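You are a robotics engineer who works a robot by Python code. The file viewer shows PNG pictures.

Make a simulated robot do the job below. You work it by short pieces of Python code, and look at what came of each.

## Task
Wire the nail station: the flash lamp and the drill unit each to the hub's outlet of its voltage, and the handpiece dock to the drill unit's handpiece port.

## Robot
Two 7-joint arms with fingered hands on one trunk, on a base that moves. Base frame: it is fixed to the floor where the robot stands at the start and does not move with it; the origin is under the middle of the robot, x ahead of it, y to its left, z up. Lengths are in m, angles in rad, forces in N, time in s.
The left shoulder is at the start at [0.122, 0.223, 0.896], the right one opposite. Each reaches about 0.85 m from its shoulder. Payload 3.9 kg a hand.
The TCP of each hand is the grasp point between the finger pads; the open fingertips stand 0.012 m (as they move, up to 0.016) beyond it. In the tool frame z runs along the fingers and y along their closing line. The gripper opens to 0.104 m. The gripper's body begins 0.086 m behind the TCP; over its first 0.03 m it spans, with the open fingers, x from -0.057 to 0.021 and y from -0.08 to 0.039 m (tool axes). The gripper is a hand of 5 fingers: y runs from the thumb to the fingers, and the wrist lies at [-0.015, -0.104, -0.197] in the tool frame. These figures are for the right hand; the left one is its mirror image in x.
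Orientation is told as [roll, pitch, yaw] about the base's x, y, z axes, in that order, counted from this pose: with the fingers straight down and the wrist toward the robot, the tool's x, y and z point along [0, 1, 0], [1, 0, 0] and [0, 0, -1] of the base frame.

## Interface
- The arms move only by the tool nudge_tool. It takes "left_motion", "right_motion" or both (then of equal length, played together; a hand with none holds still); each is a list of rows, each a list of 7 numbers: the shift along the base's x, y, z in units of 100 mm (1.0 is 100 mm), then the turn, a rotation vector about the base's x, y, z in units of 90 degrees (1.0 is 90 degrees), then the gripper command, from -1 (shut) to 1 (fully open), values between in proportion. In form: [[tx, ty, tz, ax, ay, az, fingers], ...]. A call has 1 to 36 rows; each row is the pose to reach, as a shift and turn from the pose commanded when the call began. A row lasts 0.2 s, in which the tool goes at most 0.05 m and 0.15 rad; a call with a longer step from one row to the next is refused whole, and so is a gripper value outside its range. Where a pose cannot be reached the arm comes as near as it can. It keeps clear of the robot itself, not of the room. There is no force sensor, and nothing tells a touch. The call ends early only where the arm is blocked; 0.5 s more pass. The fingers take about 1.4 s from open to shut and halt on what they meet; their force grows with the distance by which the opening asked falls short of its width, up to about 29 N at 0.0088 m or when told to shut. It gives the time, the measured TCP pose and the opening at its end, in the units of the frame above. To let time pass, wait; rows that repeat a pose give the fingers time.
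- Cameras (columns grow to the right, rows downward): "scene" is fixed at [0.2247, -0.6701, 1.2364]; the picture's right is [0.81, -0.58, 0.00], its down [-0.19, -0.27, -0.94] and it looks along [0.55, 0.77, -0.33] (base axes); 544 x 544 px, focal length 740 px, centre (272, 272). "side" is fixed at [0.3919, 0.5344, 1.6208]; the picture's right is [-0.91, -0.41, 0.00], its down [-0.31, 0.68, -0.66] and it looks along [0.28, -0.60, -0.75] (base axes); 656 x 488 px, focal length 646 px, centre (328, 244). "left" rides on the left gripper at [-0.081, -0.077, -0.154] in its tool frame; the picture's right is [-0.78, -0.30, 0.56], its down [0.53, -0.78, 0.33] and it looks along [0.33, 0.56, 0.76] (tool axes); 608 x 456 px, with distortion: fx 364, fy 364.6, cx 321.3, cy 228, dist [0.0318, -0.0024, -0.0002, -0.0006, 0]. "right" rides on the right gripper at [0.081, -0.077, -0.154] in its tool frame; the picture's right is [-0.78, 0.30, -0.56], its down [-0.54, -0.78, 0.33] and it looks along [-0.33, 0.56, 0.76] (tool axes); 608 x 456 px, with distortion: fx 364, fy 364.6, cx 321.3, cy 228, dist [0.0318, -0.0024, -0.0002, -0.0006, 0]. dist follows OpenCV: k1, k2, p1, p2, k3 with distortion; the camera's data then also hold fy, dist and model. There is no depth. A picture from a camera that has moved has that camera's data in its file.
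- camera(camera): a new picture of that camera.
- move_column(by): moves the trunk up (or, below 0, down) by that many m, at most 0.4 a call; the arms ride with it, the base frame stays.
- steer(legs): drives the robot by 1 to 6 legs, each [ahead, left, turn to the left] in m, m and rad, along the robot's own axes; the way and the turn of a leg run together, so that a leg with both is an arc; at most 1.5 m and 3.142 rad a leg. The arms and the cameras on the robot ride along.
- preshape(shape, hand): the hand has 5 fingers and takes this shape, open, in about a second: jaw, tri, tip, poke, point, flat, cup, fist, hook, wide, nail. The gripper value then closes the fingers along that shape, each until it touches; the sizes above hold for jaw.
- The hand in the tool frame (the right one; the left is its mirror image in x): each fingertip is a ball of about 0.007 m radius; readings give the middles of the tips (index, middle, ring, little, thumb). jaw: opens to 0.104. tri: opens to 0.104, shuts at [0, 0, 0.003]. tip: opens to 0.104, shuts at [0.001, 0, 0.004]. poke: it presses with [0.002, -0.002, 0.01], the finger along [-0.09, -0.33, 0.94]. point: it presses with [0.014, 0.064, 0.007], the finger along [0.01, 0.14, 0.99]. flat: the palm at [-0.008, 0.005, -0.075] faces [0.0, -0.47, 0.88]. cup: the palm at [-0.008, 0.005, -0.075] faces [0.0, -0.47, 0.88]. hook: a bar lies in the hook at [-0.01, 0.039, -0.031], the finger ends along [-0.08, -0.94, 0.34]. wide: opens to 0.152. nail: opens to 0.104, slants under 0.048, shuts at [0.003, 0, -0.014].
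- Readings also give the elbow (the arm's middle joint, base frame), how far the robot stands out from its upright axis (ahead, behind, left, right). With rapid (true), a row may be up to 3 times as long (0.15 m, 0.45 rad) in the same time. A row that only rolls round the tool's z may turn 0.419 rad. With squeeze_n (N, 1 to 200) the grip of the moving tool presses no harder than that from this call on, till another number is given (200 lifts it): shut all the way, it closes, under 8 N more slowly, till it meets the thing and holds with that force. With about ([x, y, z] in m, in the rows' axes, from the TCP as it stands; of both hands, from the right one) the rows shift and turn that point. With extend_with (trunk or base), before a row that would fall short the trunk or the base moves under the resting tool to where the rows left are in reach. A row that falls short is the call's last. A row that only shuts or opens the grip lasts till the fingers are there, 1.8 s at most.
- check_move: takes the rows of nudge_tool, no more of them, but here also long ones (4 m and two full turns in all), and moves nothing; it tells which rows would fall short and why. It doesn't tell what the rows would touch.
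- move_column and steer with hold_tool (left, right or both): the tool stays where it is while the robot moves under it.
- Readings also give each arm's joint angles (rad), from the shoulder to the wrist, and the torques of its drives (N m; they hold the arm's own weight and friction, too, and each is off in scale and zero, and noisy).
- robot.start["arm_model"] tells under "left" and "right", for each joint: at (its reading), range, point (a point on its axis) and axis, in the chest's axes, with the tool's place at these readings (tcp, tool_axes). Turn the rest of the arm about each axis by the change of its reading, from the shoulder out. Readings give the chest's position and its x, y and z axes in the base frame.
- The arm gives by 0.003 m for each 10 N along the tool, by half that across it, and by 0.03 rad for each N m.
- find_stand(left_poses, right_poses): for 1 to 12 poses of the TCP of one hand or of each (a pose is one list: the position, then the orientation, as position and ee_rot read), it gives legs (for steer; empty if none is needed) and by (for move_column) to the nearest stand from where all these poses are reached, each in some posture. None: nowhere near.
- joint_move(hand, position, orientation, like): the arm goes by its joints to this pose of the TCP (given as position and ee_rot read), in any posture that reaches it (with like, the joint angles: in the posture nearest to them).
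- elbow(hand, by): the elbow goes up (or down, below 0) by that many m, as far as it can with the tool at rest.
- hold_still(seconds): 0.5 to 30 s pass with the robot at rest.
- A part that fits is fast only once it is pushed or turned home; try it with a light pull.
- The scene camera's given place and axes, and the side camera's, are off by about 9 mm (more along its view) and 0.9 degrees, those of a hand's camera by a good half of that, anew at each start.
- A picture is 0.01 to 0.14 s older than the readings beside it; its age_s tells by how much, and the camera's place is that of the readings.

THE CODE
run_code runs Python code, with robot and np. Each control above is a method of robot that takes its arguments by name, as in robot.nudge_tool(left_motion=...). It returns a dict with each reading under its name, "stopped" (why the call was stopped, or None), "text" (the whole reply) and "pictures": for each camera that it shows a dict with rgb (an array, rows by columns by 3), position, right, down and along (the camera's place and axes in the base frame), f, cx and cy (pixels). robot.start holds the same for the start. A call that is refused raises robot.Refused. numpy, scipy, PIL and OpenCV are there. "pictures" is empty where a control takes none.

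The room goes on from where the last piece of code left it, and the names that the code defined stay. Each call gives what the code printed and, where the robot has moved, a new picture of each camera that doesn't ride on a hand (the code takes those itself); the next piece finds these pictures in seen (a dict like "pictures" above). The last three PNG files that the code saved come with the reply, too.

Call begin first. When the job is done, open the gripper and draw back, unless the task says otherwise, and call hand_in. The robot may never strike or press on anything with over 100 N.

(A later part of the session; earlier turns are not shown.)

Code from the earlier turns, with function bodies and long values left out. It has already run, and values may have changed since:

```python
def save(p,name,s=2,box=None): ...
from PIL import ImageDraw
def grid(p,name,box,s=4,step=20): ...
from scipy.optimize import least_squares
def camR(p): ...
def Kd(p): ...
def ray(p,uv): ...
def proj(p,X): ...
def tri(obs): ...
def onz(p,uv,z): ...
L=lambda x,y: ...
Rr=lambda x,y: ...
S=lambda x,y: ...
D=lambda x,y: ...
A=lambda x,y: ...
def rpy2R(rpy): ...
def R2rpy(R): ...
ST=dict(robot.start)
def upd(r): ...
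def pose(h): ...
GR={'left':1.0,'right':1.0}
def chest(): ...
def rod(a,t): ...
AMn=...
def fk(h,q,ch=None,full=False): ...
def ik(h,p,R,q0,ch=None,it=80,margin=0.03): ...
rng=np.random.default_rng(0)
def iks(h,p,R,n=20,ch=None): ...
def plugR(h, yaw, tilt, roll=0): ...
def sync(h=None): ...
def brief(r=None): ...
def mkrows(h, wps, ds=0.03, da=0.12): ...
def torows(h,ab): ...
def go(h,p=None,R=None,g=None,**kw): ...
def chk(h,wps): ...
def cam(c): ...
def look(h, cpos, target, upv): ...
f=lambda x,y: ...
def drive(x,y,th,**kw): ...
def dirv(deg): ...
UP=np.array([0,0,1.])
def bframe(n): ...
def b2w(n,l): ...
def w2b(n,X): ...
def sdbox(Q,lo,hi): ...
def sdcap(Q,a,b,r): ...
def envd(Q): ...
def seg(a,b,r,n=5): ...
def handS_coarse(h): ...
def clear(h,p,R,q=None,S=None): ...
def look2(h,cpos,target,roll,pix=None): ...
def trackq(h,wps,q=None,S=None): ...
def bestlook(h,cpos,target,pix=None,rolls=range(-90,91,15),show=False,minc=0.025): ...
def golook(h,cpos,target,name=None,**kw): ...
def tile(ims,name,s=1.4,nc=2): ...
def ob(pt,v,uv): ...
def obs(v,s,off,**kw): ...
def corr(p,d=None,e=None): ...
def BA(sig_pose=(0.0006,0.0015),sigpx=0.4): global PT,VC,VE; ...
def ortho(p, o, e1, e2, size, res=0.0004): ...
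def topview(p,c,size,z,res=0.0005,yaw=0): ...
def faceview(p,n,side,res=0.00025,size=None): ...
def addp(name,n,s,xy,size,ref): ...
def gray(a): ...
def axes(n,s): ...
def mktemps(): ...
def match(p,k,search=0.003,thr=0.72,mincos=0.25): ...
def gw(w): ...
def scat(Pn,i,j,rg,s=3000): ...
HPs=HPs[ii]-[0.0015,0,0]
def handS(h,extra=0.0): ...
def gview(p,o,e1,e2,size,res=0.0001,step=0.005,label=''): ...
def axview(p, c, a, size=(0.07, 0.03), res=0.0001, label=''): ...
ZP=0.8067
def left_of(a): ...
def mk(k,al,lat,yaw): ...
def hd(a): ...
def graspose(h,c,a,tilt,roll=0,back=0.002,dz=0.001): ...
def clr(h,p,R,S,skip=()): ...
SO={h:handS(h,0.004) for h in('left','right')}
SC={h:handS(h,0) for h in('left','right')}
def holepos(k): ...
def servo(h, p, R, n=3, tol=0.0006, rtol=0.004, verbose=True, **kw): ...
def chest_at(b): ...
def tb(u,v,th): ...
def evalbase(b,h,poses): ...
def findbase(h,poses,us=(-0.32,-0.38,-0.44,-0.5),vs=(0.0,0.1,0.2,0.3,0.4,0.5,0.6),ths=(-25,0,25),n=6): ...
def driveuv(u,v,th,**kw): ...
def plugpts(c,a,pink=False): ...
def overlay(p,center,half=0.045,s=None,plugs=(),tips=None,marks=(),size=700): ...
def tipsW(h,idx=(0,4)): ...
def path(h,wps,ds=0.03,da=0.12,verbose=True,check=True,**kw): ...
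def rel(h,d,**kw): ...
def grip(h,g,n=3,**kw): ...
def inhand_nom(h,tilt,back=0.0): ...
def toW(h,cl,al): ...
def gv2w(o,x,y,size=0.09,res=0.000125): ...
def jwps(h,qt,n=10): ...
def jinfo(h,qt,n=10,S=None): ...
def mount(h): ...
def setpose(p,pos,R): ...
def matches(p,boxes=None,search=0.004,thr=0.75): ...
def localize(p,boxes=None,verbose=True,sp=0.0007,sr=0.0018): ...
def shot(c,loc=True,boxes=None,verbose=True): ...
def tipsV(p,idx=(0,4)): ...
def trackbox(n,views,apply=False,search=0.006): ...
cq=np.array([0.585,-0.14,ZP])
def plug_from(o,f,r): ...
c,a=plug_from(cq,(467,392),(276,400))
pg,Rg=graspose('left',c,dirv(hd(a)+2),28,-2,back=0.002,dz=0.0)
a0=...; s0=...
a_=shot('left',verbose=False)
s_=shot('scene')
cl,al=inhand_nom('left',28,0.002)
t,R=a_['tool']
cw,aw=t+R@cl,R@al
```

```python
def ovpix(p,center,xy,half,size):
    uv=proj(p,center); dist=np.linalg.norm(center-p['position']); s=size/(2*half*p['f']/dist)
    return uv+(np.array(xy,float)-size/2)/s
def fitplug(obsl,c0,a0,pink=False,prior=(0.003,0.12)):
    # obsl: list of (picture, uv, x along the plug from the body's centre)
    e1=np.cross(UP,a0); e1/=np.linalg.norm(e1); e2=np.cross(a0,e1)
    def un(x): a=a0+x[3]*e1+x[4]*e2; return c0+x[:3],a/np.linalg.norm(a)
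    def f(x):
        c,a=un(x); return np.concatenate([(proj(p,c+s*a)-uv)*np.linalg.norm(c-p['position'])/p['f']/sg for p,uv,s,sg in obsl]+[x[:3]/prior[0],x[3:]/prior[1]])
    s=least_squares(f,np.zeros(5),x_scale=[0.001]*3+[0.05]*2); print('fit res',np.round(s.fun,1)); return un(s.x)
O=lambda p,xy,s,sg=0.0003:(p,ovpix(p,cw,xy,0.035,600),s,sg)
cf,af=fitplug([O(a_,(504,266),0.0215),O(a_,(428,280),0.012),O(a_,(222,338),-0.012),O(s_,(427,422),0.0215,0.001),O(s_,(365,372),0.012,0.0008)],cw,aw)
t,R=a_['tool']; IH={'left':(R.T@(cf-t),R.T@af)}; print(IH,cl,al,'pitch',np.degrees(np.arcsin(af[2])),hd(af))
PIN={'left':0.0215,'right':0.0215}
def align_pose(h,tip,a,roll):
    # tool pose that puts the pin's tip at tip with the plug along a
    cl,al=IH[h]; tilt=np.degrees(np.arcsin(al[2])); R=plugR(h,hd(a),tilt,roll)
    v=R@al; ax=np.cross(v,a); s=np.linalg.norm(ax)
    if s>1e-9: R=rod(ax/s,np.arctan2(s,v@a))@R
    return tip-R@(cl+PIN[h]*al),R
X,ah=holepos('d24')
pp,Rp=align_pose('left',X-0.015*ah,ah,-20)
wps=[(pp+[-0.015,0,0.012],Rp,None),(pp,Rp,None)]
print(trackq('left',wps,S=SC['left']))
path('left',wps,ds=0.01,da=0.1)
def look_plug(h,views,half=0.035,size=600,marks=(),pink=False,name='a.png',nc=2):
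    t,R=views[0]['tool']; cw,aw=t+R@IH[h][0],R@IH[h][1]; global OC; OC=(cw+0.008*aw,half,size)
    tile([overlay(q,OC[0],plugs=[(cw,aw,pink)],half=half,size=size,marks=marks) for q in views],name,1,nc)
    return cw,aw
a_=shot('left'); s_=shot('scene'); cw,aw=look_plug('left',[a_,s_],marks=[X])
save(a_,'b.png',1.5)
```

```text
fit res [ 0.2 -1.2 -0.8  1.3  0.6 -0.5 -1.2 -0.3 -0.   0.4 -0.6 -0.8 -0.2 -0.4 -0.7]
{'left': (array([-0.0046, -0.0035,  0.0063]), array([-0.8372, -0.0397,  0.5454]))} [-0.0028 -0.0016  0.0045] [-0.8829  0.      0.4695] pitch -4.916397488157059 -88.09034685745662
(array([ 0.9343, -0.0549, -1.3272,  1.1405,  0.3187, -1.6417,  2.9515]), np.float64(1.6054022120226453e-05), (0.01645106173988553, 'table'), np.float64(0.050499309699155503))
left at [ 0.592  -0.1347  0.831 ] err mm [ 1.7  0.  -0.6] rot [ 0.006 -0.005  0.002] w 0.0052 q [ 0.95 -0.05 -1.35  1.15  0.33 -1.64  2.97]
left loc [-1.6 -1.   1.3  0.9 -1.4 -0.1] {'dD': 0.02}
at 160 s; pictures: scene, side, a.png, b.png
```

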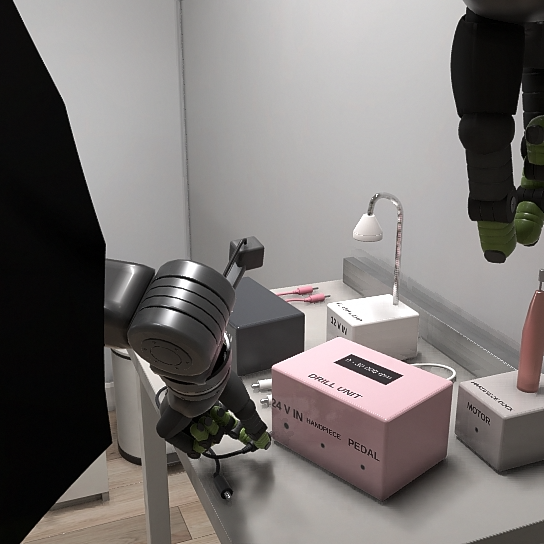

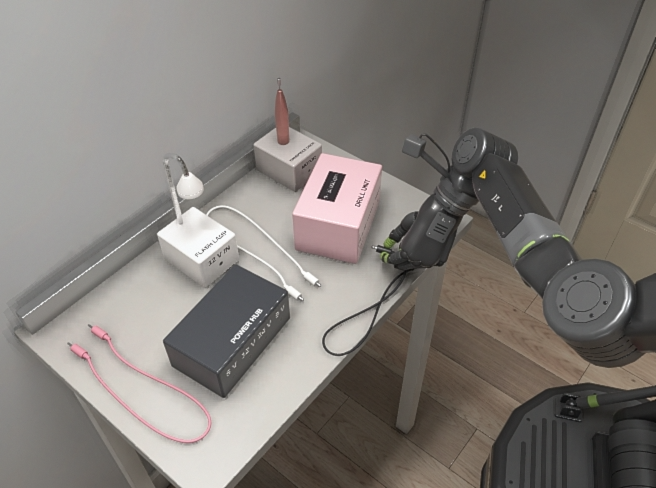

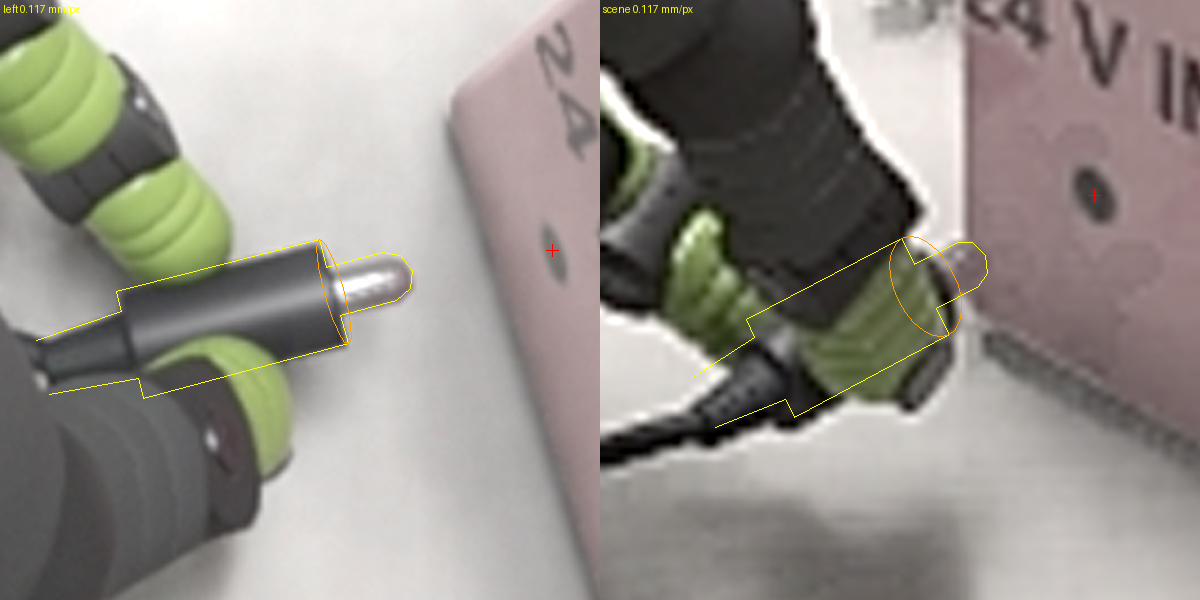

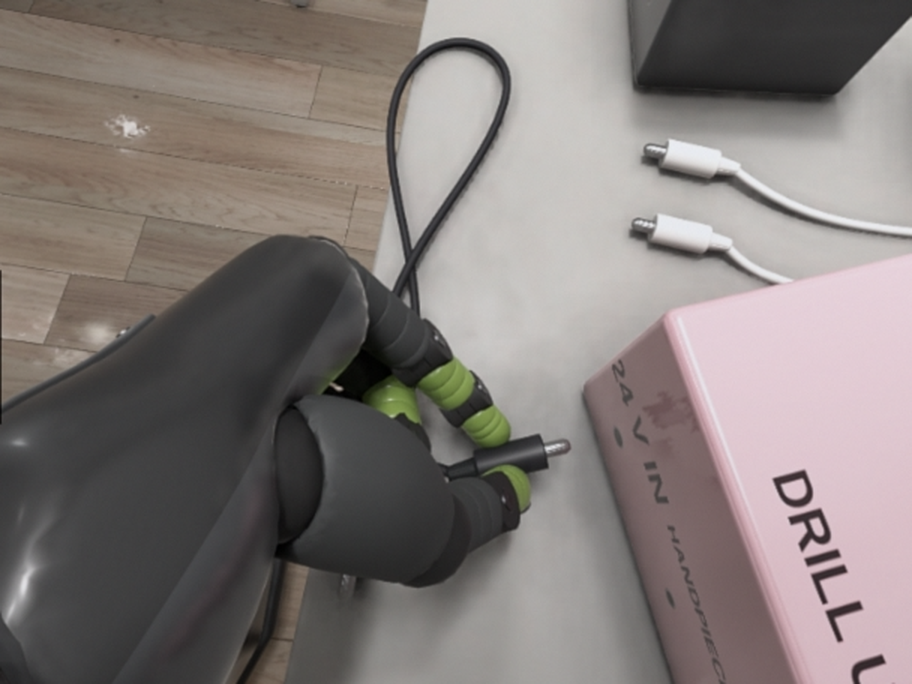

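```python
match.__defaults__=(0.003,0.72,0.12)
def perr(h,v,k):
    X,ah=holepos(k); t,R=v['tool']; cw,aw=t+R@IH[h][0],R@IH[h][1]; tip=cw+PIN[h]*aw; d=tip-X; l=left_of(ah)
    e=np.array([d@ah,d@l,d[2]]); print('pin tip mm (in,left,up)',np.round(e*1000,2),'yaw,pitch deg',round(np.degrees(np.arcsin(aw@l)),1),round(np.degrees(np.arcsin(aw[2])),1)); return e
def mv(h,k,d,**kw):
    X,ah=holepos(k); kw.setdefault('verbose',False); return rel(h,d[0]*ah+d[1]*left_of(ah)+d[2]*UP,**kw)
def vservo(h,k,depth,n=4,tol=0.0004,boxes=None,gain=0.8,tgt=(0,0)):
    for i in range(n+1):
        v=shot(h,boxes=boxes,verbose=(i==0)); e=perr(h,v,k); d=np.array([depth,*tgt])-e
        if (np.abs(d[1:]).max()<tol and abs(d[0])<0.001) or i==n: break
        mv(h,k,d*np.array([1 if abs(d[0])>0.002 else gain,gain,gain]),ds=0.004); upd(robot.hold_still(seconds=0.5))
    return v
a_=vservo('left','d24',-0.005); s_=shot('scene'); d_=shot('side')
cw,aw=look_plug('left',[a_,s_,d_],marks=[X],half=0.03,size=560,nc=3)
```

```text
left loc [-1.6 -1.   1.3  0.9 -1.4 -0.1] {'dD': 0.02}
pin tip mm (in,left,up) [-15.89   1.87  -1.98] yaw,pitch deg 0.2 0.2
pin tip mm (in,left,up) [-6.27  0.38  0.74] yaw,pitch deg 0.2 -0.1
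pin tip mm (in,left,up) [-5.36  1.53  0.8 ] yaw,pitch deg 0.0 0.1
pin tip mm (in,left,up) [-4.44 -0.49 -0.14] yaw,pitch deg 0.1 -0.1
pin tip mm (in,left,up) [-4.54 -0.24 -1.57] yaw,pitch deg 0.2 -0.1
at 165 s; pictures: scene, side, a.png
```

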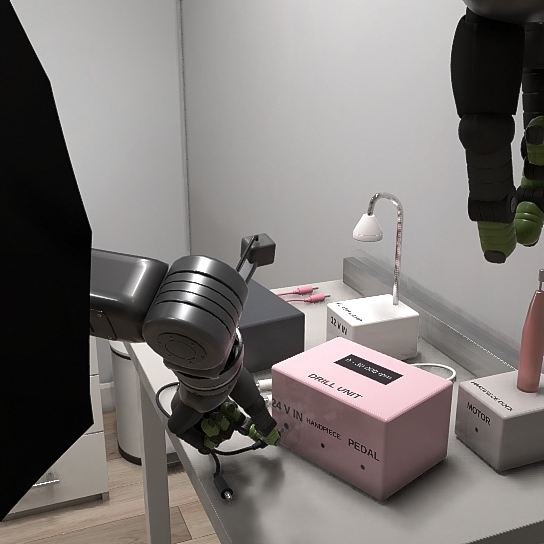

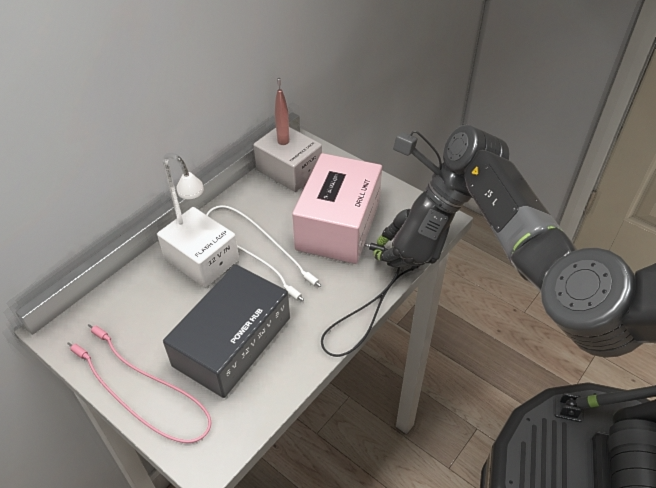

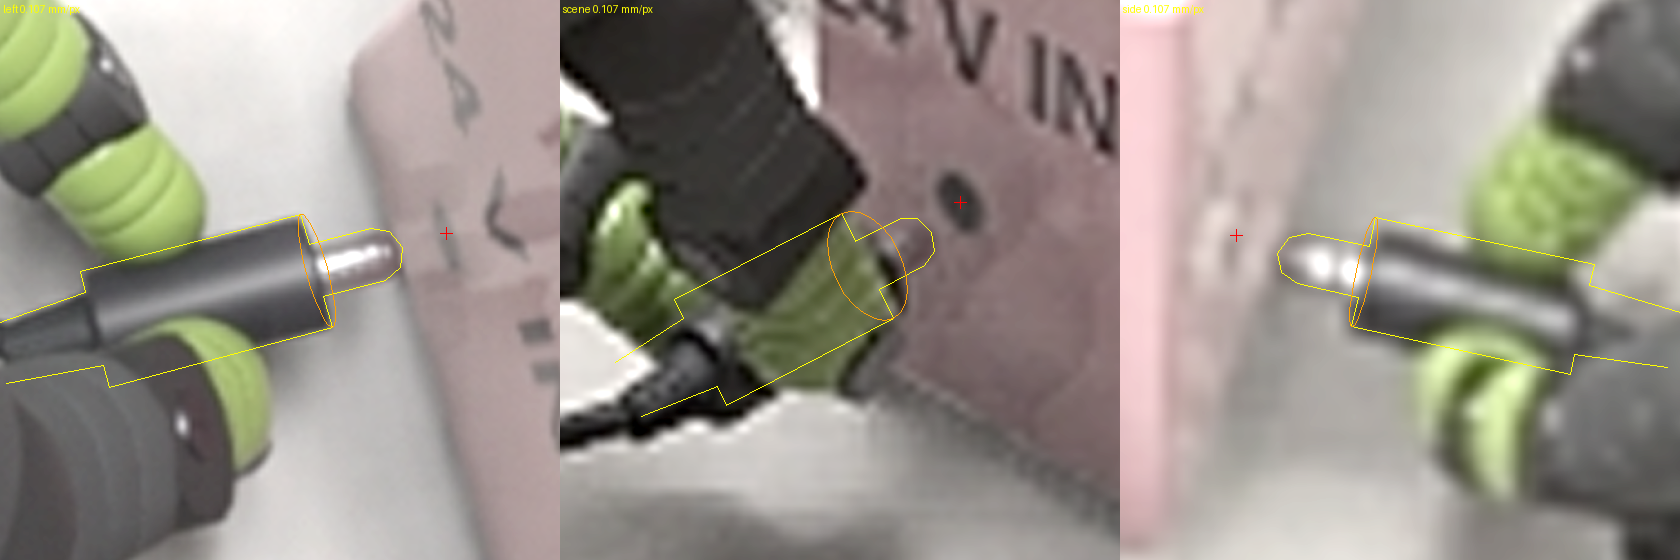

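```python
from scipy.spatial import cKDTree
def armcloud(h,p=None,R=None,q=None):
    if p is None: p,R=pose(h); q=ST[h+'_joint angles']
    S=SC[h]; S=np.vstack([S[:-6:6],S[-6:]]); Q=p+S[:,:3]@R.T; r=S[:,3]+0.003
    _,_,pt,_=fk(h,q,None,True); e=np.array(seg(pt[3],pt[5],0.06,7)+seg(pt[1],pt[3],0.065,6))
    return np.vstack([Q,e[:,:3]]),np.r_[r,e[:,3]]
def clouddist(A,B):
    D=np.linalg.norm(A[0][:,None]-B[0][None],axis=2)-A[1][:,None]-B[1][None]; return float(D.min())
def sight(cpos,T,cl,skip=0.012):
    v=cpos-T; n=np.linalg.norm(v); v/=n; d=sdcap(cl[0],T+skip*v,cpos,0)-cl[1]+0.003
    Q=T+v*np.linspace(0.02,n,25)[:,None]; e=min(x.min() for x in envd(Q).values())
    return min(float(d.min()),float(e))
def lookR(h,cpos,target,pix,roll):
    z=np.array(target,float)-cpos; z/=np.linalg.norm(z); mt,mR=mount(h)
    v=np.array([(pix[0]-321.3)/364,(pix[1]-228)/364,1]); v/=np.linalg.norm(v); vt=mR@v
    Rb=rpy2R([0,0,np.arctan2(z[1],z[0])]); ax=np.cross(Rb@vt,z)
    R=rod(z,np.radians(roll))@rod(ax/np.linalg.norm(ax),np.arctan2(np.linalg.norm(ax),(Rb@vt)@z))@Rb
    return cpos-R@mt,R
def findobs(h,T,azs,els,dists,other=None,N=1500,minc=0.02,minh=0.035,top=5,q0=None):
    o='left' if h=='right' else 'right'; cl=other if other is not None else armcloud(o); res=[]; S=np.vstack([SC[h][:-6:6],SC[h][-6:]]); cnt=[0]*5
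    for i in range(N):
        az=rng.uniform(*azs); el=rng.uniform(*els); d=rng.uniform(*dists)
        cpos=T+d*(dirv(az)*np.cos(np.radians(el))+UP*np.sin(np.radians(el)))
        if sight(cpos,T,cl)<0.003: cnt[0]+=1; continue
        pix=(rng.uniform(70,270),rng.uniform(50,330))
        if h=='left': pix=(642-pix[0]-20,pix[1])
        roll=rng.uniform(-180,180); p,R=lookR(h,cpos,T,pix,roll)
        c=clear(h,p,R,None,S)
        if c[0]<minc: cnt[1]+=1; continue
        q,e=ik(h,p,R,ST[h+'_joint angles'] if q0 is None else q0,it=40)
        if e>1e-3: cnt[2]+=1; continue
        c=clear(h,p,R,q,S)
        if c[0]<minc: cnt[3]+=1; continue
        dh=clouddist(armcloud(h,p,R,q),cl)
        if dh<minh: cnt[4]+=1; continue
        m=AMn[h]['rng']; mg=np.minimum(q-m[:,0],m[:,1]-q).min(); dq=np.abs(q-(ST[h+'_joint angles'] if q0 is None else q0)).max()
        res.append(dict(sc=-d*5-el/60+min(mg,0.3)-0.08*dq,p=p,R=R,q=q,az=az,el=el,d=d,roll=roll,pix=pix,c=c,dh=dh,mg=mg))
    res.sort(key=lambda r:-r['sc']); print(cnt,len(res))
    for r in res[:top]: print('az %.0f el %.0f d %.2f roll %.0f'%(r['az'],r['el'],r['d'],r['roll']),np.round(r['pix']),r['p'],np.round(r['q'],2),r['c'],round(r['dh'],3),round(r['mg'],2))
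    return res
res=findobs('right',X-0.006*ah,(-108,-90),(3,25),(0.14,0.3),N=2500)
```

```text
[0, 2029, 4, 0, 402] 65
az -92 el 18 d 0.22 roll -67 [137.  72.] [ 0.7121 -0.1866  0.9343] [ 0.97  0.5  -1.12  0.82 -0.42  0.93  0.2 ] (0.028091544843681426, 'drill') 0.063 0.78
az -107 el 5 d 0.24 roll -68 [ 81. 159.] [ 0.6543 -0.2296  0.9375] [ 1.1   0.68 -1.83  1.03 -2.46 -1.12  2.69] (0.022739468607789883, 'drill') 0.051 0.31
az -94 el 22 d 0.21 roll -72 [115.  61.] [ 0.7065 -0.1718  0.9479] [ 0.94  0.52 -1.07  0.95 -0.54  0.83  0.23] (0.043382456190561414, 'drill') 0.043 0.92
az -91 el 8 d 0.26 roll -83 [ 82. 213.] [ 0.629  -0.2193  0.9478] [ 1.04  0.49 -1.41  0.6  -0.1   1.56 -0.24] (0.03927687701193184, 'drill') 0.039 0.44
az -105 el 13 d 0.25 roll -59 [114. 148.] [ 0.6761 -0.2292  0.932 ] [ 0.68  0.57 -0.72  1.06 -0.61  0.93  0.41] (0.020652557629780077, 'drill') 0.064 0.97
at 165 s; pictures: none, as the robot has not moved
```

```python
def ideal_view(views,k,depth,half=0.03,size=560,pink=False,name='a.png',nc=3):
    X,ah=holepos(k); L=0.026 if pink else 0.0215; c=X+(depth-L)*ah
    tile([overlay(q,c+0.008*ah,plugs=[(c,ah,pink)],half=half,size=size,marks=[X]) for q in views],name,1,nc)
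mv('left','d24',[0.0015,0,0.002],verbose=True); upd(robot.hold_still(seconds=0.5))
a_=shot('left'); s_=shot('scene'); e=perr('left',a_,'d24')
ideal_view([a_,s_],'d24',e[0],size=700)
```

```text
left at [ 0.6048 -0.1361  0.8342] err mm [ 1.  -0.4  0.1] rot [0.001 0.001 0.002] w 0.0041 q [ 0.98 -0.08 -1.36  1.08  0.36 -1.61  2.95]
left loc [-1.8 -1.4  1.3  1.2 -1.4 -0. ] {'dD': 0.02}
pin tip mm (in,left,up) [-3.41 -0.22  1.1 ] yaw,pitch deg 0.2 -0.1
at 166 s; pictures: scene, side
```

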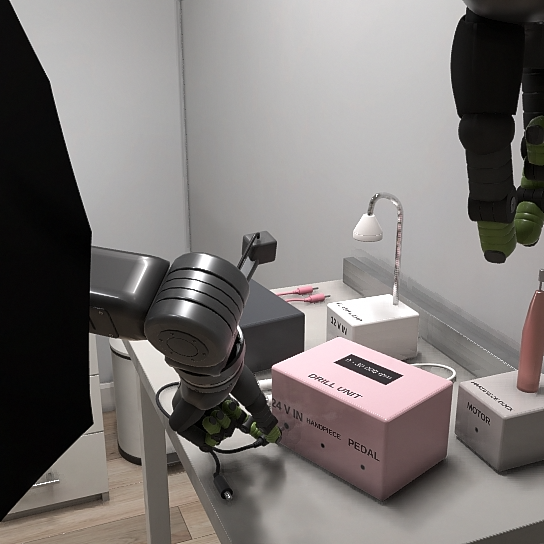

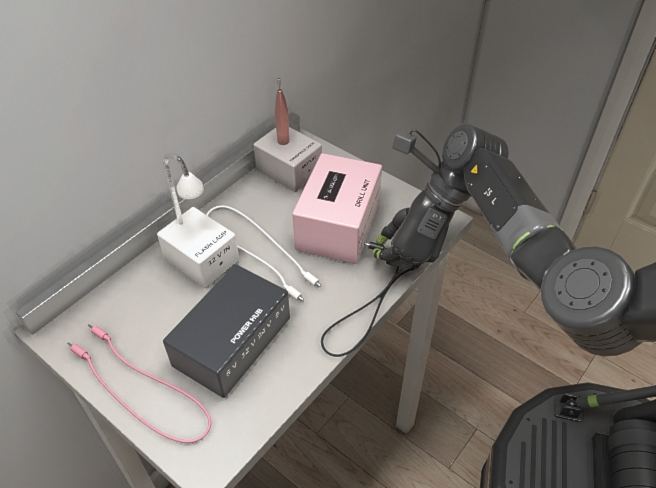

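```python
ideal_view([a_,s_],'d24',e[0],size=700,nc=2); print(ST['left_fingertips'])
```

```text
[[-0.001, 0.0094, 0.0041], [0.0085, -0.0037, -0.0555], [0.0249, -0.0054, -0.0619], [0.036, -0.0072, -0.0677], [-0.0002, -0.012, 0.0026]]
at 166 s; pictures: a.png
```

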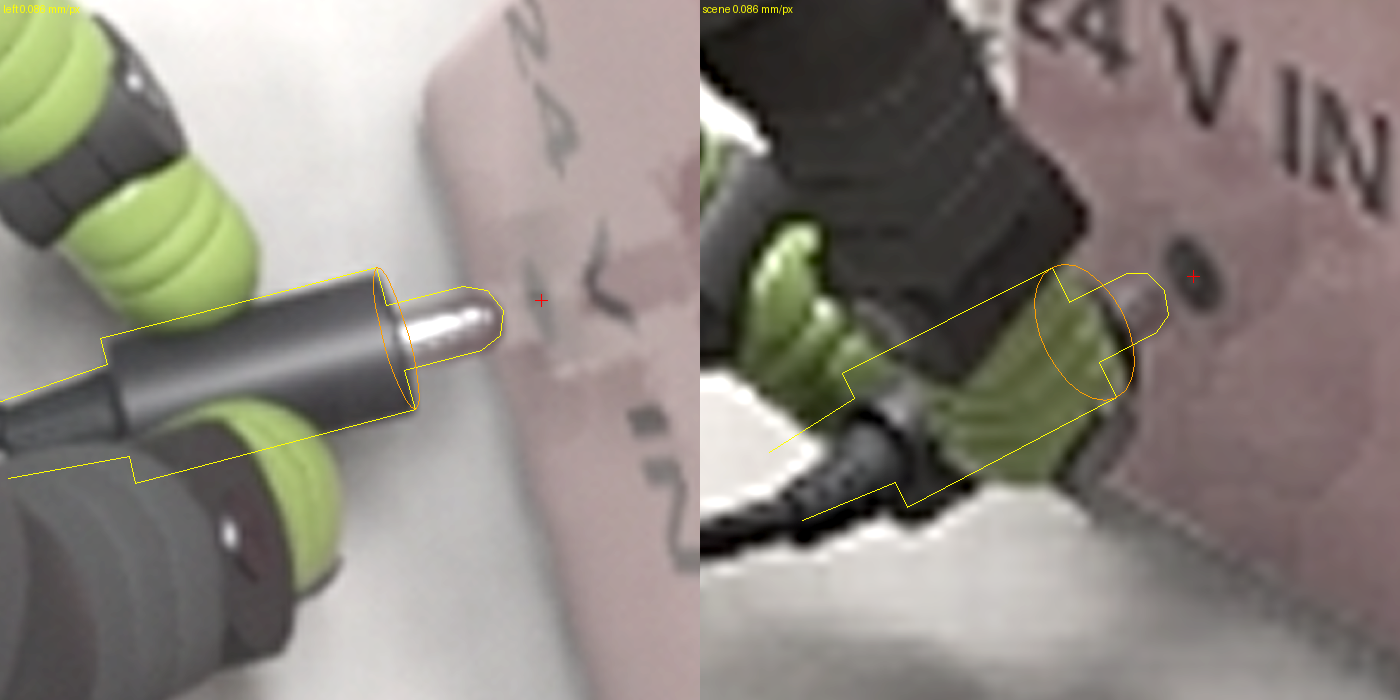

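```python
mv('left','d24',[0.007,0,0.0006],ds=0.0015,verbose=True); upd(robot.hold_still(seconds=0.5))
a_=shot('left'); s_=shot('scene'); e=perr('left',a_,'d24'); trackbox('drill',[s_])
ideal_view([a_,s_],'d24',e[0],size=700,nc=2)
```

```text
left at [ 0.6111 -0.135   0.8343] err mm [ 0.4 -0.2 -0.4] rot [0.001 0.001 0.002] w 0.0 q [ 1.02 -0.08 -1.41  1.04  0.42 -1.57  2.97]
left loc [-1.5 -1.6  1.2  1.2 -1.2 -0. ] {'dD': 0.02}
pin tip mm (in,left,up) [3.68 0.34 1.95] yaw,pitch deg 0.1 -0.1
drill moved by mm,mm,deg [ 0.02  0.03 -0.02] n [10] rms px 0.04 from start [0. 0.] -0.0
at 167 s; pictures: scene, side, a.png
```

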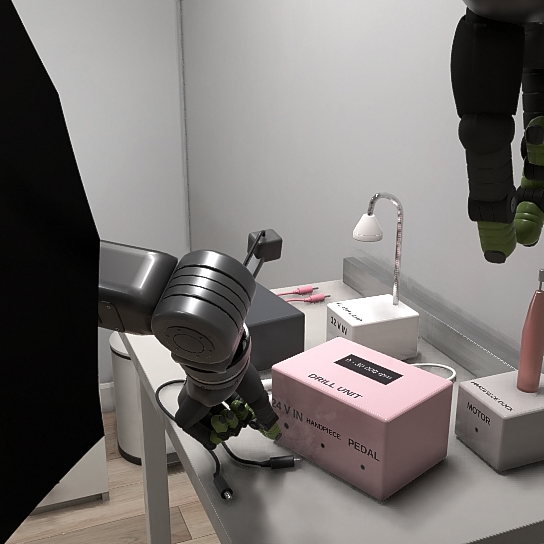

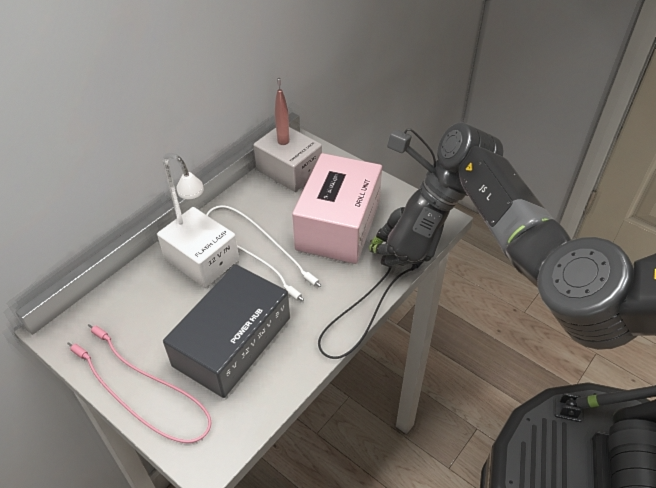

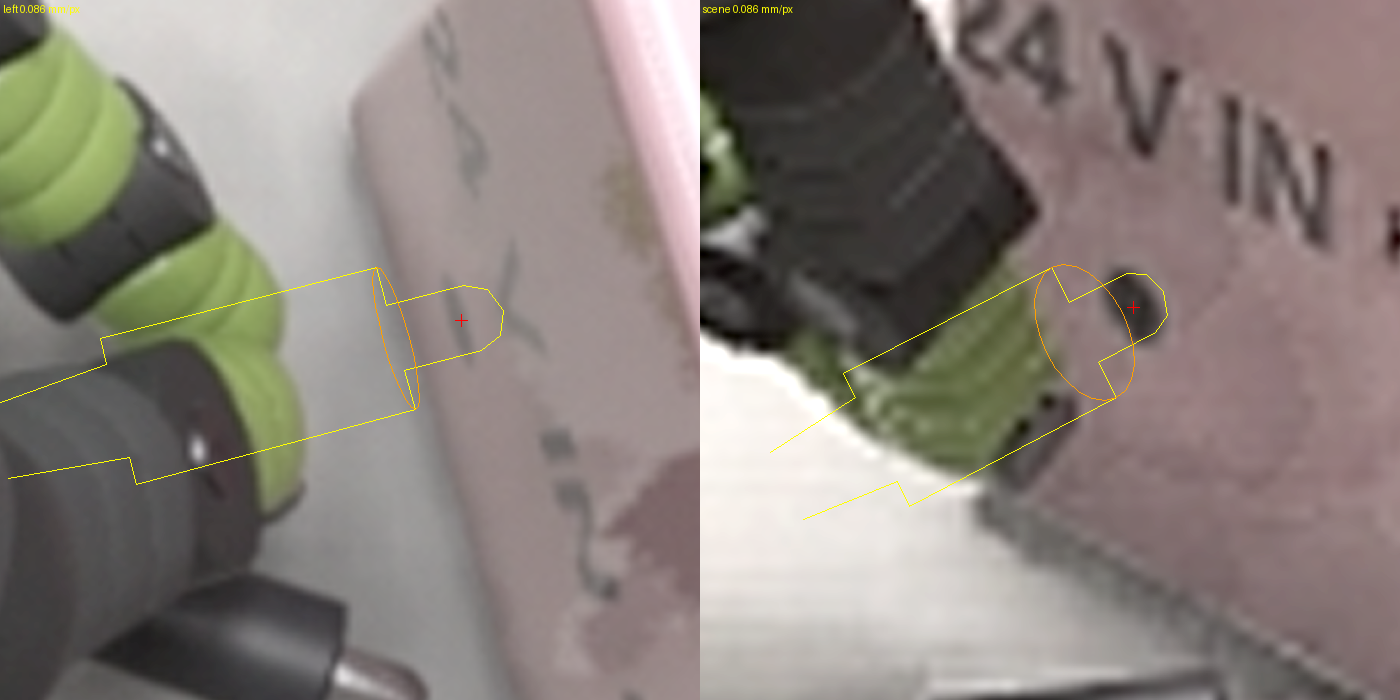

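```python
mv('left','d24',[-0.025,0,0.05],ds=0.01)
go('left',(0.575,-0.14,0.89),plugR('left',-25,28,-5),gw(0.024))
a_=shot('left',verbose=False); s_=shot('scene')
cq=np.array([0.59,-0.15,ZP])
tile([gview(q,cq,dirv(-90),dirv(180),(0.09,0.09),0.000125) for q in(a_,s_)],'a.png',1); save(a_,'b.png',1.5)
```

```text
left at [ 0.576  -0.1401  0.8891] err mm [ 1.  -0.1 -0.9] rot [ 0.002 -0.    -0.006] w 0.0241 q [ 1.15  0.12 -1.57  1.49  0.44 -1.61  2.54]
at 171 s; pictures: scene, side, a.png, b.png
```

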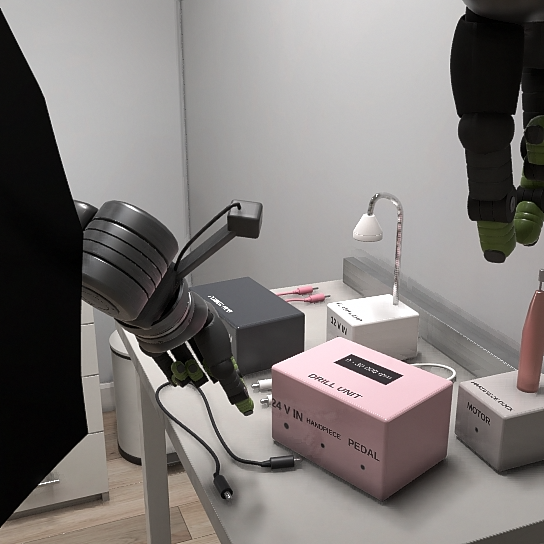

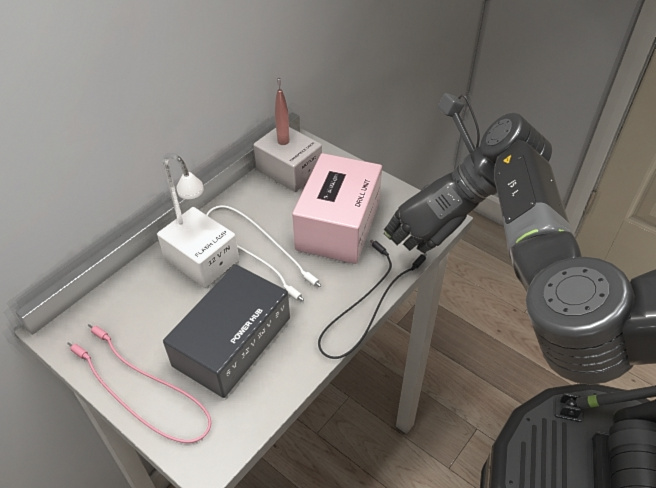

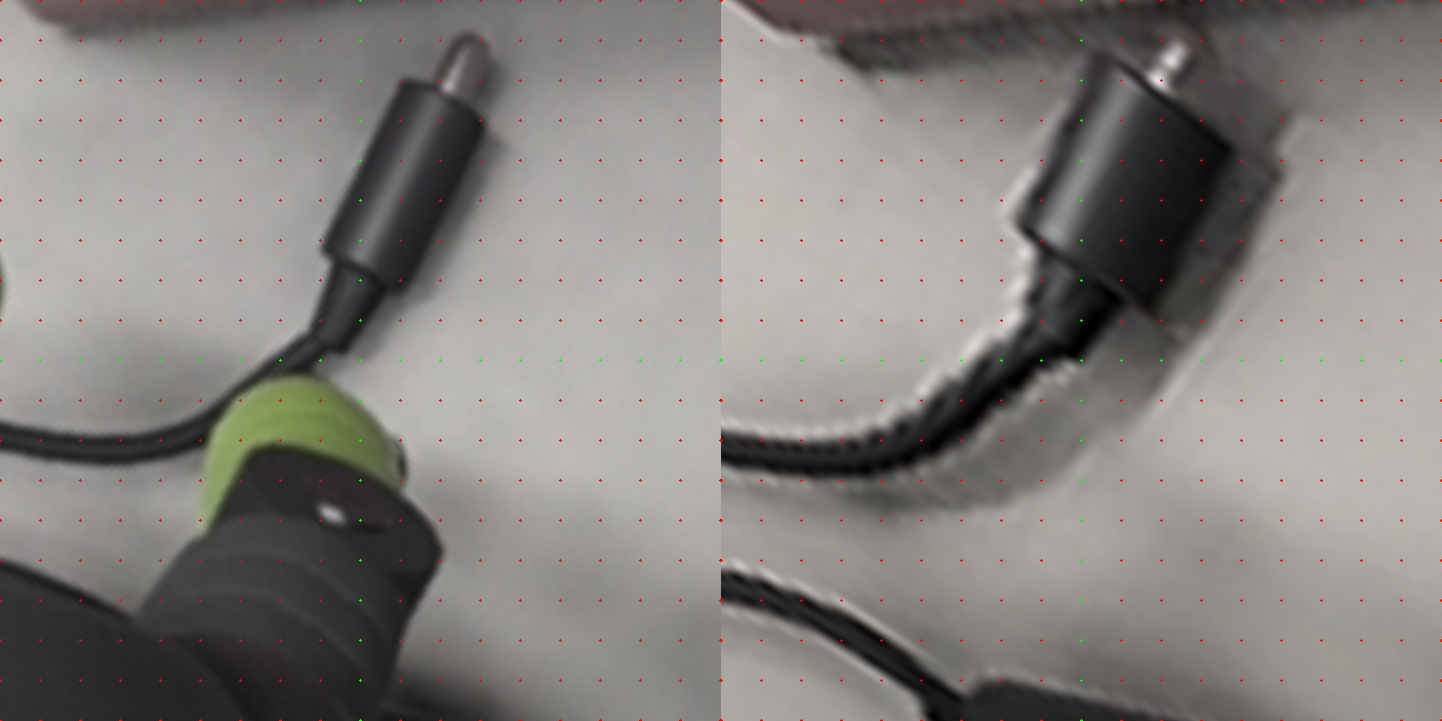

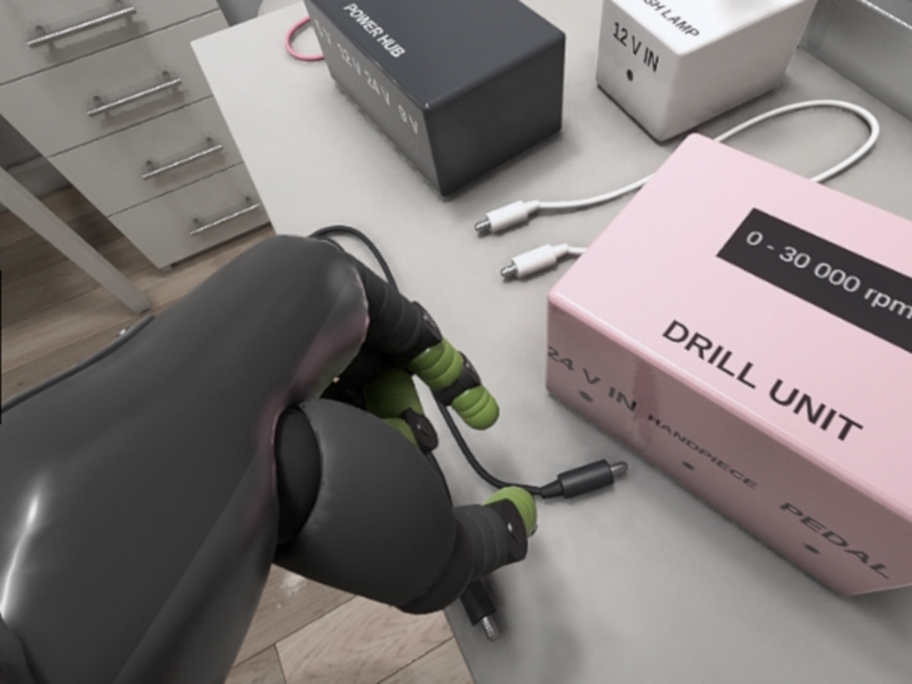

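```python
c,a=plug_from(cq,(445,102),(360,270)); print(c,hd(a))
pg,Rg=graspose('left',c,dirv(hd(a)+3),15,-1,back=0.002,dz=0.002)
print(clr('left',pg,Rg,SO['left'],('table',)))
path('left',[(pg+[-0.006,0,0.025],Rg,None)],ds=0.02)
go('left',pg+[-0.001,0,-0.001],Rg,ds=0.005)
grip('left',-1,squeeze_n=6); print(tipsW('left'))
p2,R2=graspose('left',np.array([0.597,-0.158,ZP]),dirv(-8),15,-1,back=0.002,dz=0.003)
go('left',p2,R2,ds=0.003,da=0.06)
grip('left',gw(0.024))
rel('left',[-0.01,0,0.06],ds=0.015)
a_=shot('left',verbose=False); s_=shot('scene')
tile([gview(q,cq,dirv(-90),dirv(180),(0.09,0.09),0.000125) for q in(a_,s_)],'a.png',1)
```

```text
[ 0.6118 -0.1553  0.8067] -26.837238105815075
drill 6 hub 156
left at [ 0.6047 -0.1529  0.8363] err mm [ 1.5  1.2 -0.3] rot [-0.001  0.     0.002] w 0.0241 q [ 1.14 -0.14 -1.61  0.98  0.54 -1.54  2.31]
left at [ 0.6088 -0.1533  0.812 ] err mm [0.6 0.8 1.4] rot [ 0.001 -0.005  0.002] w 0.0242 q [ 1.1  -0.18 -1.62  0.87  0.51 -1.46  2.31]
left at [ 0.6092 -0.152   0.8132] err mm [1.  2.1 2.6] rot [ 0.002 -0.006  0.002] w 0.0018 q [ 1.1  -0.18 -1.62  0.87  0.51 -1.47  2.31]
[[ 0.6161 -0.1423  0.8075]
 [ 0.605  -0.1629  0.8101]]
left at [ 0.5958 -0.1582  0.8128] err mm [ 1.5 -0.6  0.2] rot [-0.002 -0.003  0.003] w 0.0041 q [ 1.07 -0.3  -1.56  0.69  0.51 -1.59  2.46]
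left at [ 0.5939 -0.1582  0.8123] err mm [-0.4 -0.6 -0.3] rot [-0.002 -0.003  0.003] w 0.0261 q [ 1.07 -0.3  -1.56  0.69  0.51 -1.59  2.46]
left at [ 0.5841 -0.1576  0.8731] err mm [-0.2 -0.   0.5] rot [-0.002 -0.003  0.001] w 0.0258 q [ 1.16 -0.2  -1.53  0.96  0.58 -1.78  2.5 ]
at 180 s; pictures: scene, side, a.png
```

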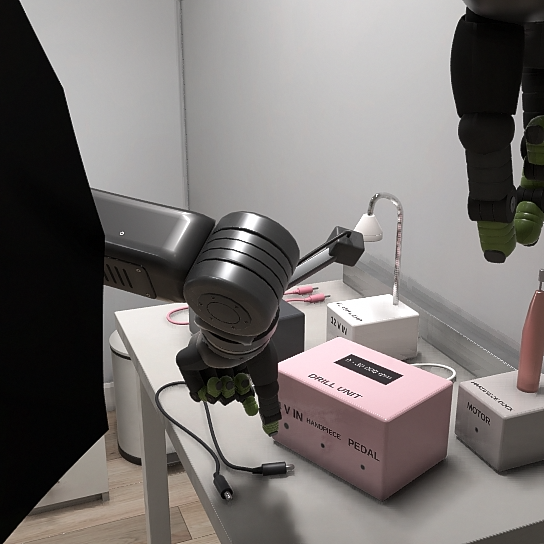

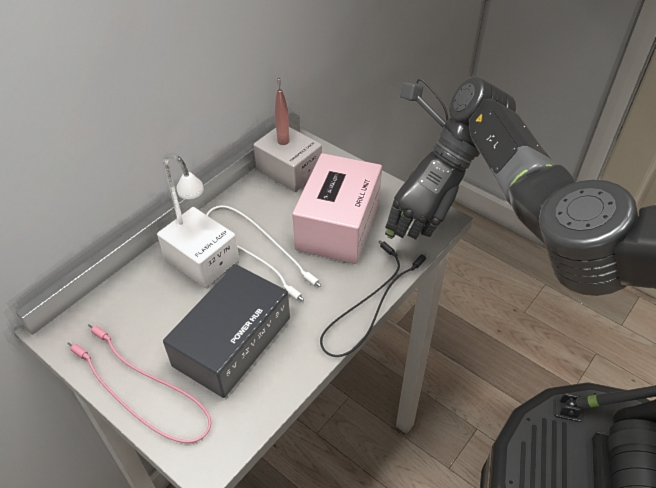

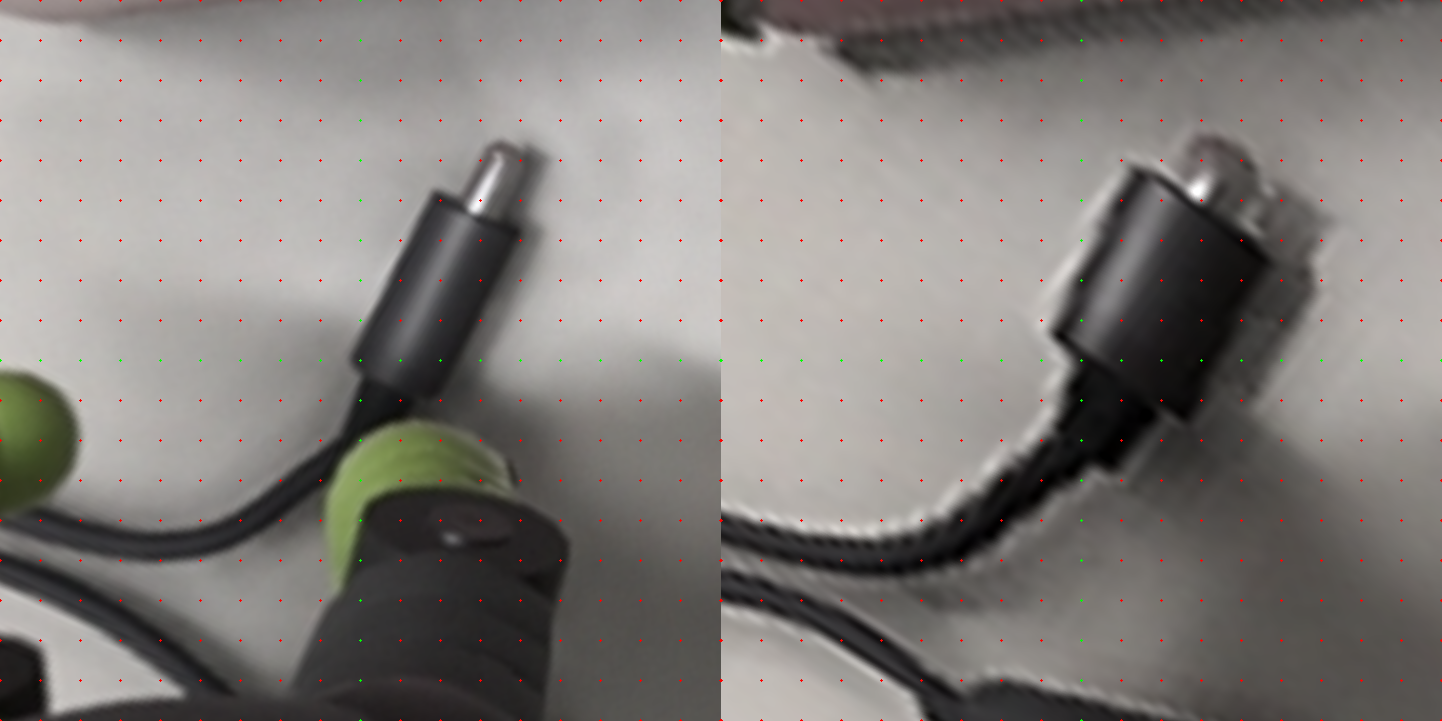

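```python
c,a=plug_from(cq,(477,212),(392,381)); print(c,hd(a))
rel('left',[-0.01,0,0.05])
r=upd(robot.preshape(shape='nail',hand='left')); GR['left']=1.0
grip('left',gw(0.024),n=4)
def nailS(h,w):
    e=(w-0.022)/2
    keep=(HPs[:,2]<-0.078)|((HPs[:,0]<-0.008)&(HPs[:,2]<-0.018)&(HPs[:,1]>-0.02))
    s=[tuple(q)+(0.0015,) for q in HPs[keep]]
    s+=seg((0.002,-0.019-e,-0.014),(0.003,-0.043-e,-0.017),0.008,6)+seg((0.003,-0.043-e,-0.017),(0.005,-0.05-0.6*e,-0.052),0.0105,7)+seg((0.005,-0.05-0.6*e,-0.052),(0.005,-0.03,-0.09),0.013,6)
    s+=seg((0.002,0.018+e,-0.014),(0.004,0.034+e,-0.016),0.0073,5)+seg((0.004,0.034+e,-0.016),(0.007,0.049+0.7*e,-0.036),0.0085,6)+seg((0.007,0.049+0.7*e,-0.036),(0.012,0.028,-0.08),0.0095,8)
    s+=seg((-0.015,-0.082,-0.168),(-0.015,-0.104,-0.197),0.048,2)+[(0.086,-0.086,-0.167,0.022)]+seg((0.02,-0.09,-0.175),(0.07,-0.09,-0.175),0.014,3)
    s=np.array(s)
    if h=='left': s[:,0]*=-1
    return s
NO={h:nailS(h,0.024) for h in SC}; NC={h:nailS(h,0.010) for h in SC}
def nailpose(h,c,a,tilt,roll=0,back=0.002,dz=0.002):
    R=plugR(h,hd(a),tilt,roll); sx=1 if h=='right' else -1
    return c-back*a+dz*UP-R@np.array([0.0027*sx,0,-0.0143]),R
pg,Rg=nailpose('left',c,dirv(hd(a)+2),20)
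print(clr('left',pg,Rg,NO['left'],('table',)),clr('left',pg,Rg,NO['left']))
wps=[(pg+[-0.004,0,0.025],Rg,None)]
print(trackq('left',wps+[(pg,Rg,None)],S=NO['left']))
path('left',wps,ds=0.02)
def showS(p,h,S,center,half=0.09,size=700):
    im=overlay(p,center,half=half,size=size); d=ImageDraw.Draw(im); t,R=pose(h); uv=proj(p,center); s=size/(2*half*p['f']/np.linalg.norm(center-p['position']))
    for q in S[S[:,3]>0.002]:
        X=t+R@q[:3]; x,y=(proj(p,X)-uv)*s+size/2; r=q[3]*p['f']/((X-p['position'])@p['along'])*s; d.ellipse([x-r,y-r,x+r,y+r],outline=(0,255,255))
    return im
a_=shot('left',verbose=False); s_=shot('scene'); d_=shot('side')
tile([overlay(a_,c,plugs=[(c,a)],tips=tipsV(a_),half=0.06),showS(d_,'left',NO['left'],pose('left')[0]+[0,0,0.04])],'a.png',1)
```

```text
[ 0.5979 -0.1593  0.8067] -26.700501940139628
left at [ 0.5758 -0.1583  0.9223] err mm [ 1.5 -0.7 -0.3] rot [-0.002 -0.003  0.003] w 0.0258 q [ 1.26 -0.16 -1.54  1.12  0.69 -1.88  2.54]
left at [ 0.5759 -0.1584  0.9222] err mm [ 1.6 -0.8 -0.4] rot [-0.002 -0.003  0.003] w 0.0244 q [ 1.26 -0.16 -1.54  1.11  0.69 -1.88  2.54]
drill 8 hub 149 table -1 drill 8
(array([ 1.0916, -0.1467, -1.7345,  0.9579,  0.4912, -1.4217,  2.4574]), np.float64(4.190725156335426e-06), (-0.0008213218865637459, 'table'), np.float64(0.2547736635647394))
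left at [ 0.5951 -0.161   0.8179] err mm [ 0.8 -1.5 -1.4] rot [0.    0.001 0.001] w 0.0244 q [ 1.06 -0.1  -1.61  1.06  0.4  -1.52  2.4 ]
at 186 s; pictures: scene, side, a.png
```

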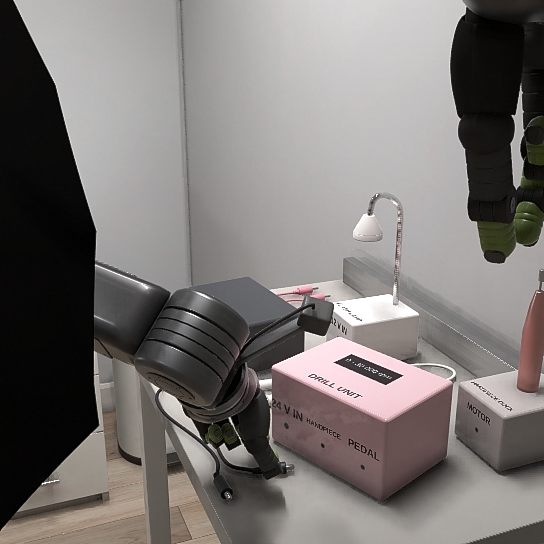

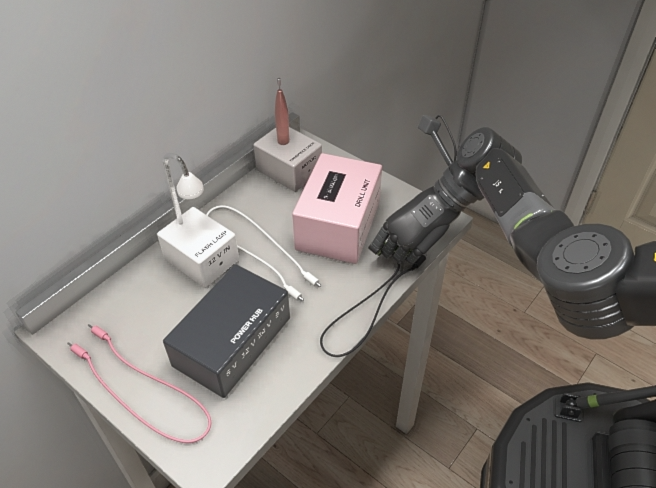

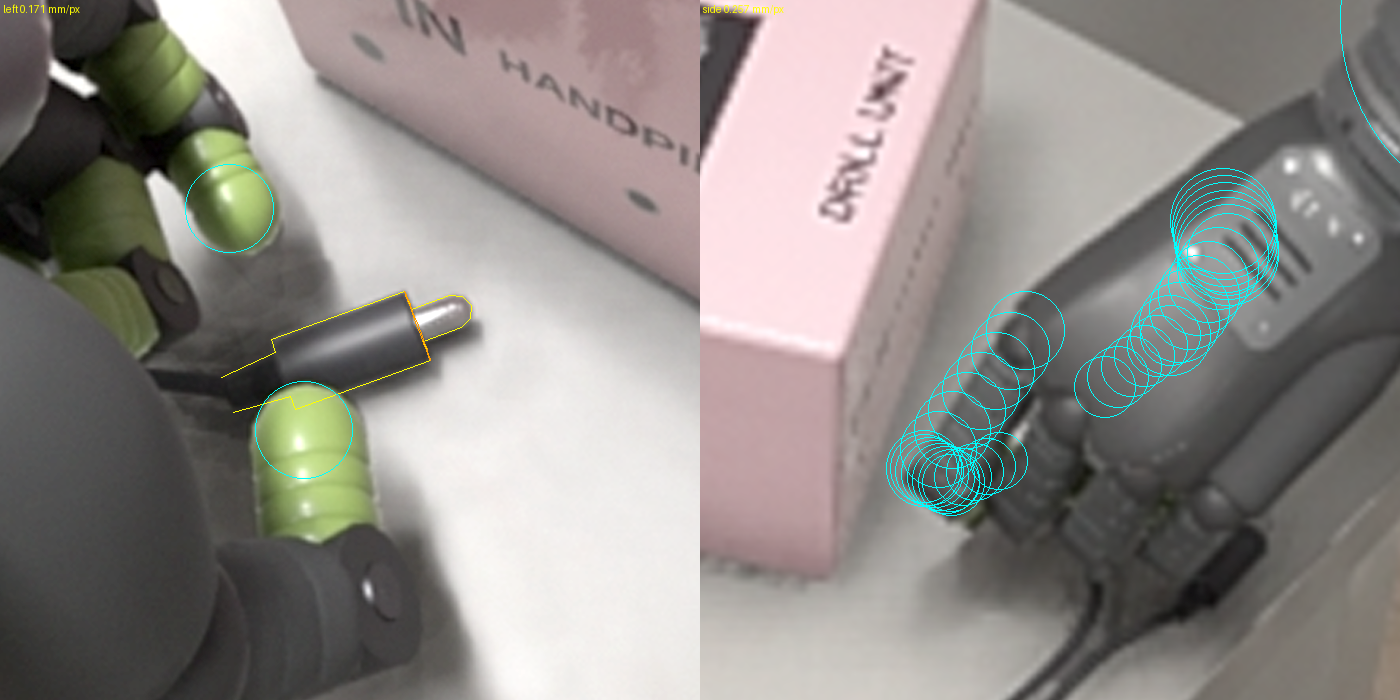

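```python
go('left',pg+[0,0.0005,-0.001],Rg,ds=0.005); print(tipsW('left'))
grip('left',-1,squeeze_n=5); print(tipsW('left'))
rel('left',[-0.002,0,0.026],ds=0.008)
upd(robot.hold_still(seconds=0.5)); a0=shot('left',verbose=False); s0=shot('scene'); print(ST['left_grip_width'],ST['left_fingertips'][0],ST['left_fingertips'][4])
cl,al=inhand_nom('left',20,0.002); t,R=a0['tool']; cw,aw=t+R@cl,R@al
tile([overlay(q,cw,plugs=[(cw,aw)],tips=tipsV(a0),half=0.035,size=600) for q in(a0,s0)],'a.png',1)
```

```text
left at [ 0.6    -0.1591  0.7938] err mm [ 1.7 -0.1  0.5] rot [-0.003 -0.001  0.   ] w 0.0244 q [ 1.03 -0.14 -1.62  0.96  0.37 -1.44  2.4 ]
[[ 0.6054 -0.1409  0.8079]
 [ 0.5901 -0.1759  0.8095]]
left at [ 0.5994 -0.1575  0.7942] err mm [1.1 1.5 0.9] rot [-0.003 -0.001  0.   ] w 0.009 q [ 1.03 -0.14 -1.62  0.96  0.38 -1.44  2.4 ]
[[ 0.6026 -0.1483  0.8082]
 [ 0.5904 -0.1693  0.8085]]
left at [ 0.5975 -0.1595  0.8197] err mm [ 1.2 -0.5  0.4] rot [-0.003 -0.001  0.   ] w 0.007 q [ 1.06 -0.11 -1.59  1.05  0.39 -1.52  2.39]
0.007 [-0.0026, 0.0105, -0.0136] [-0.0037, -0.0133, -0.0149]
at 190 s; pictures: scene, side, a.png
```

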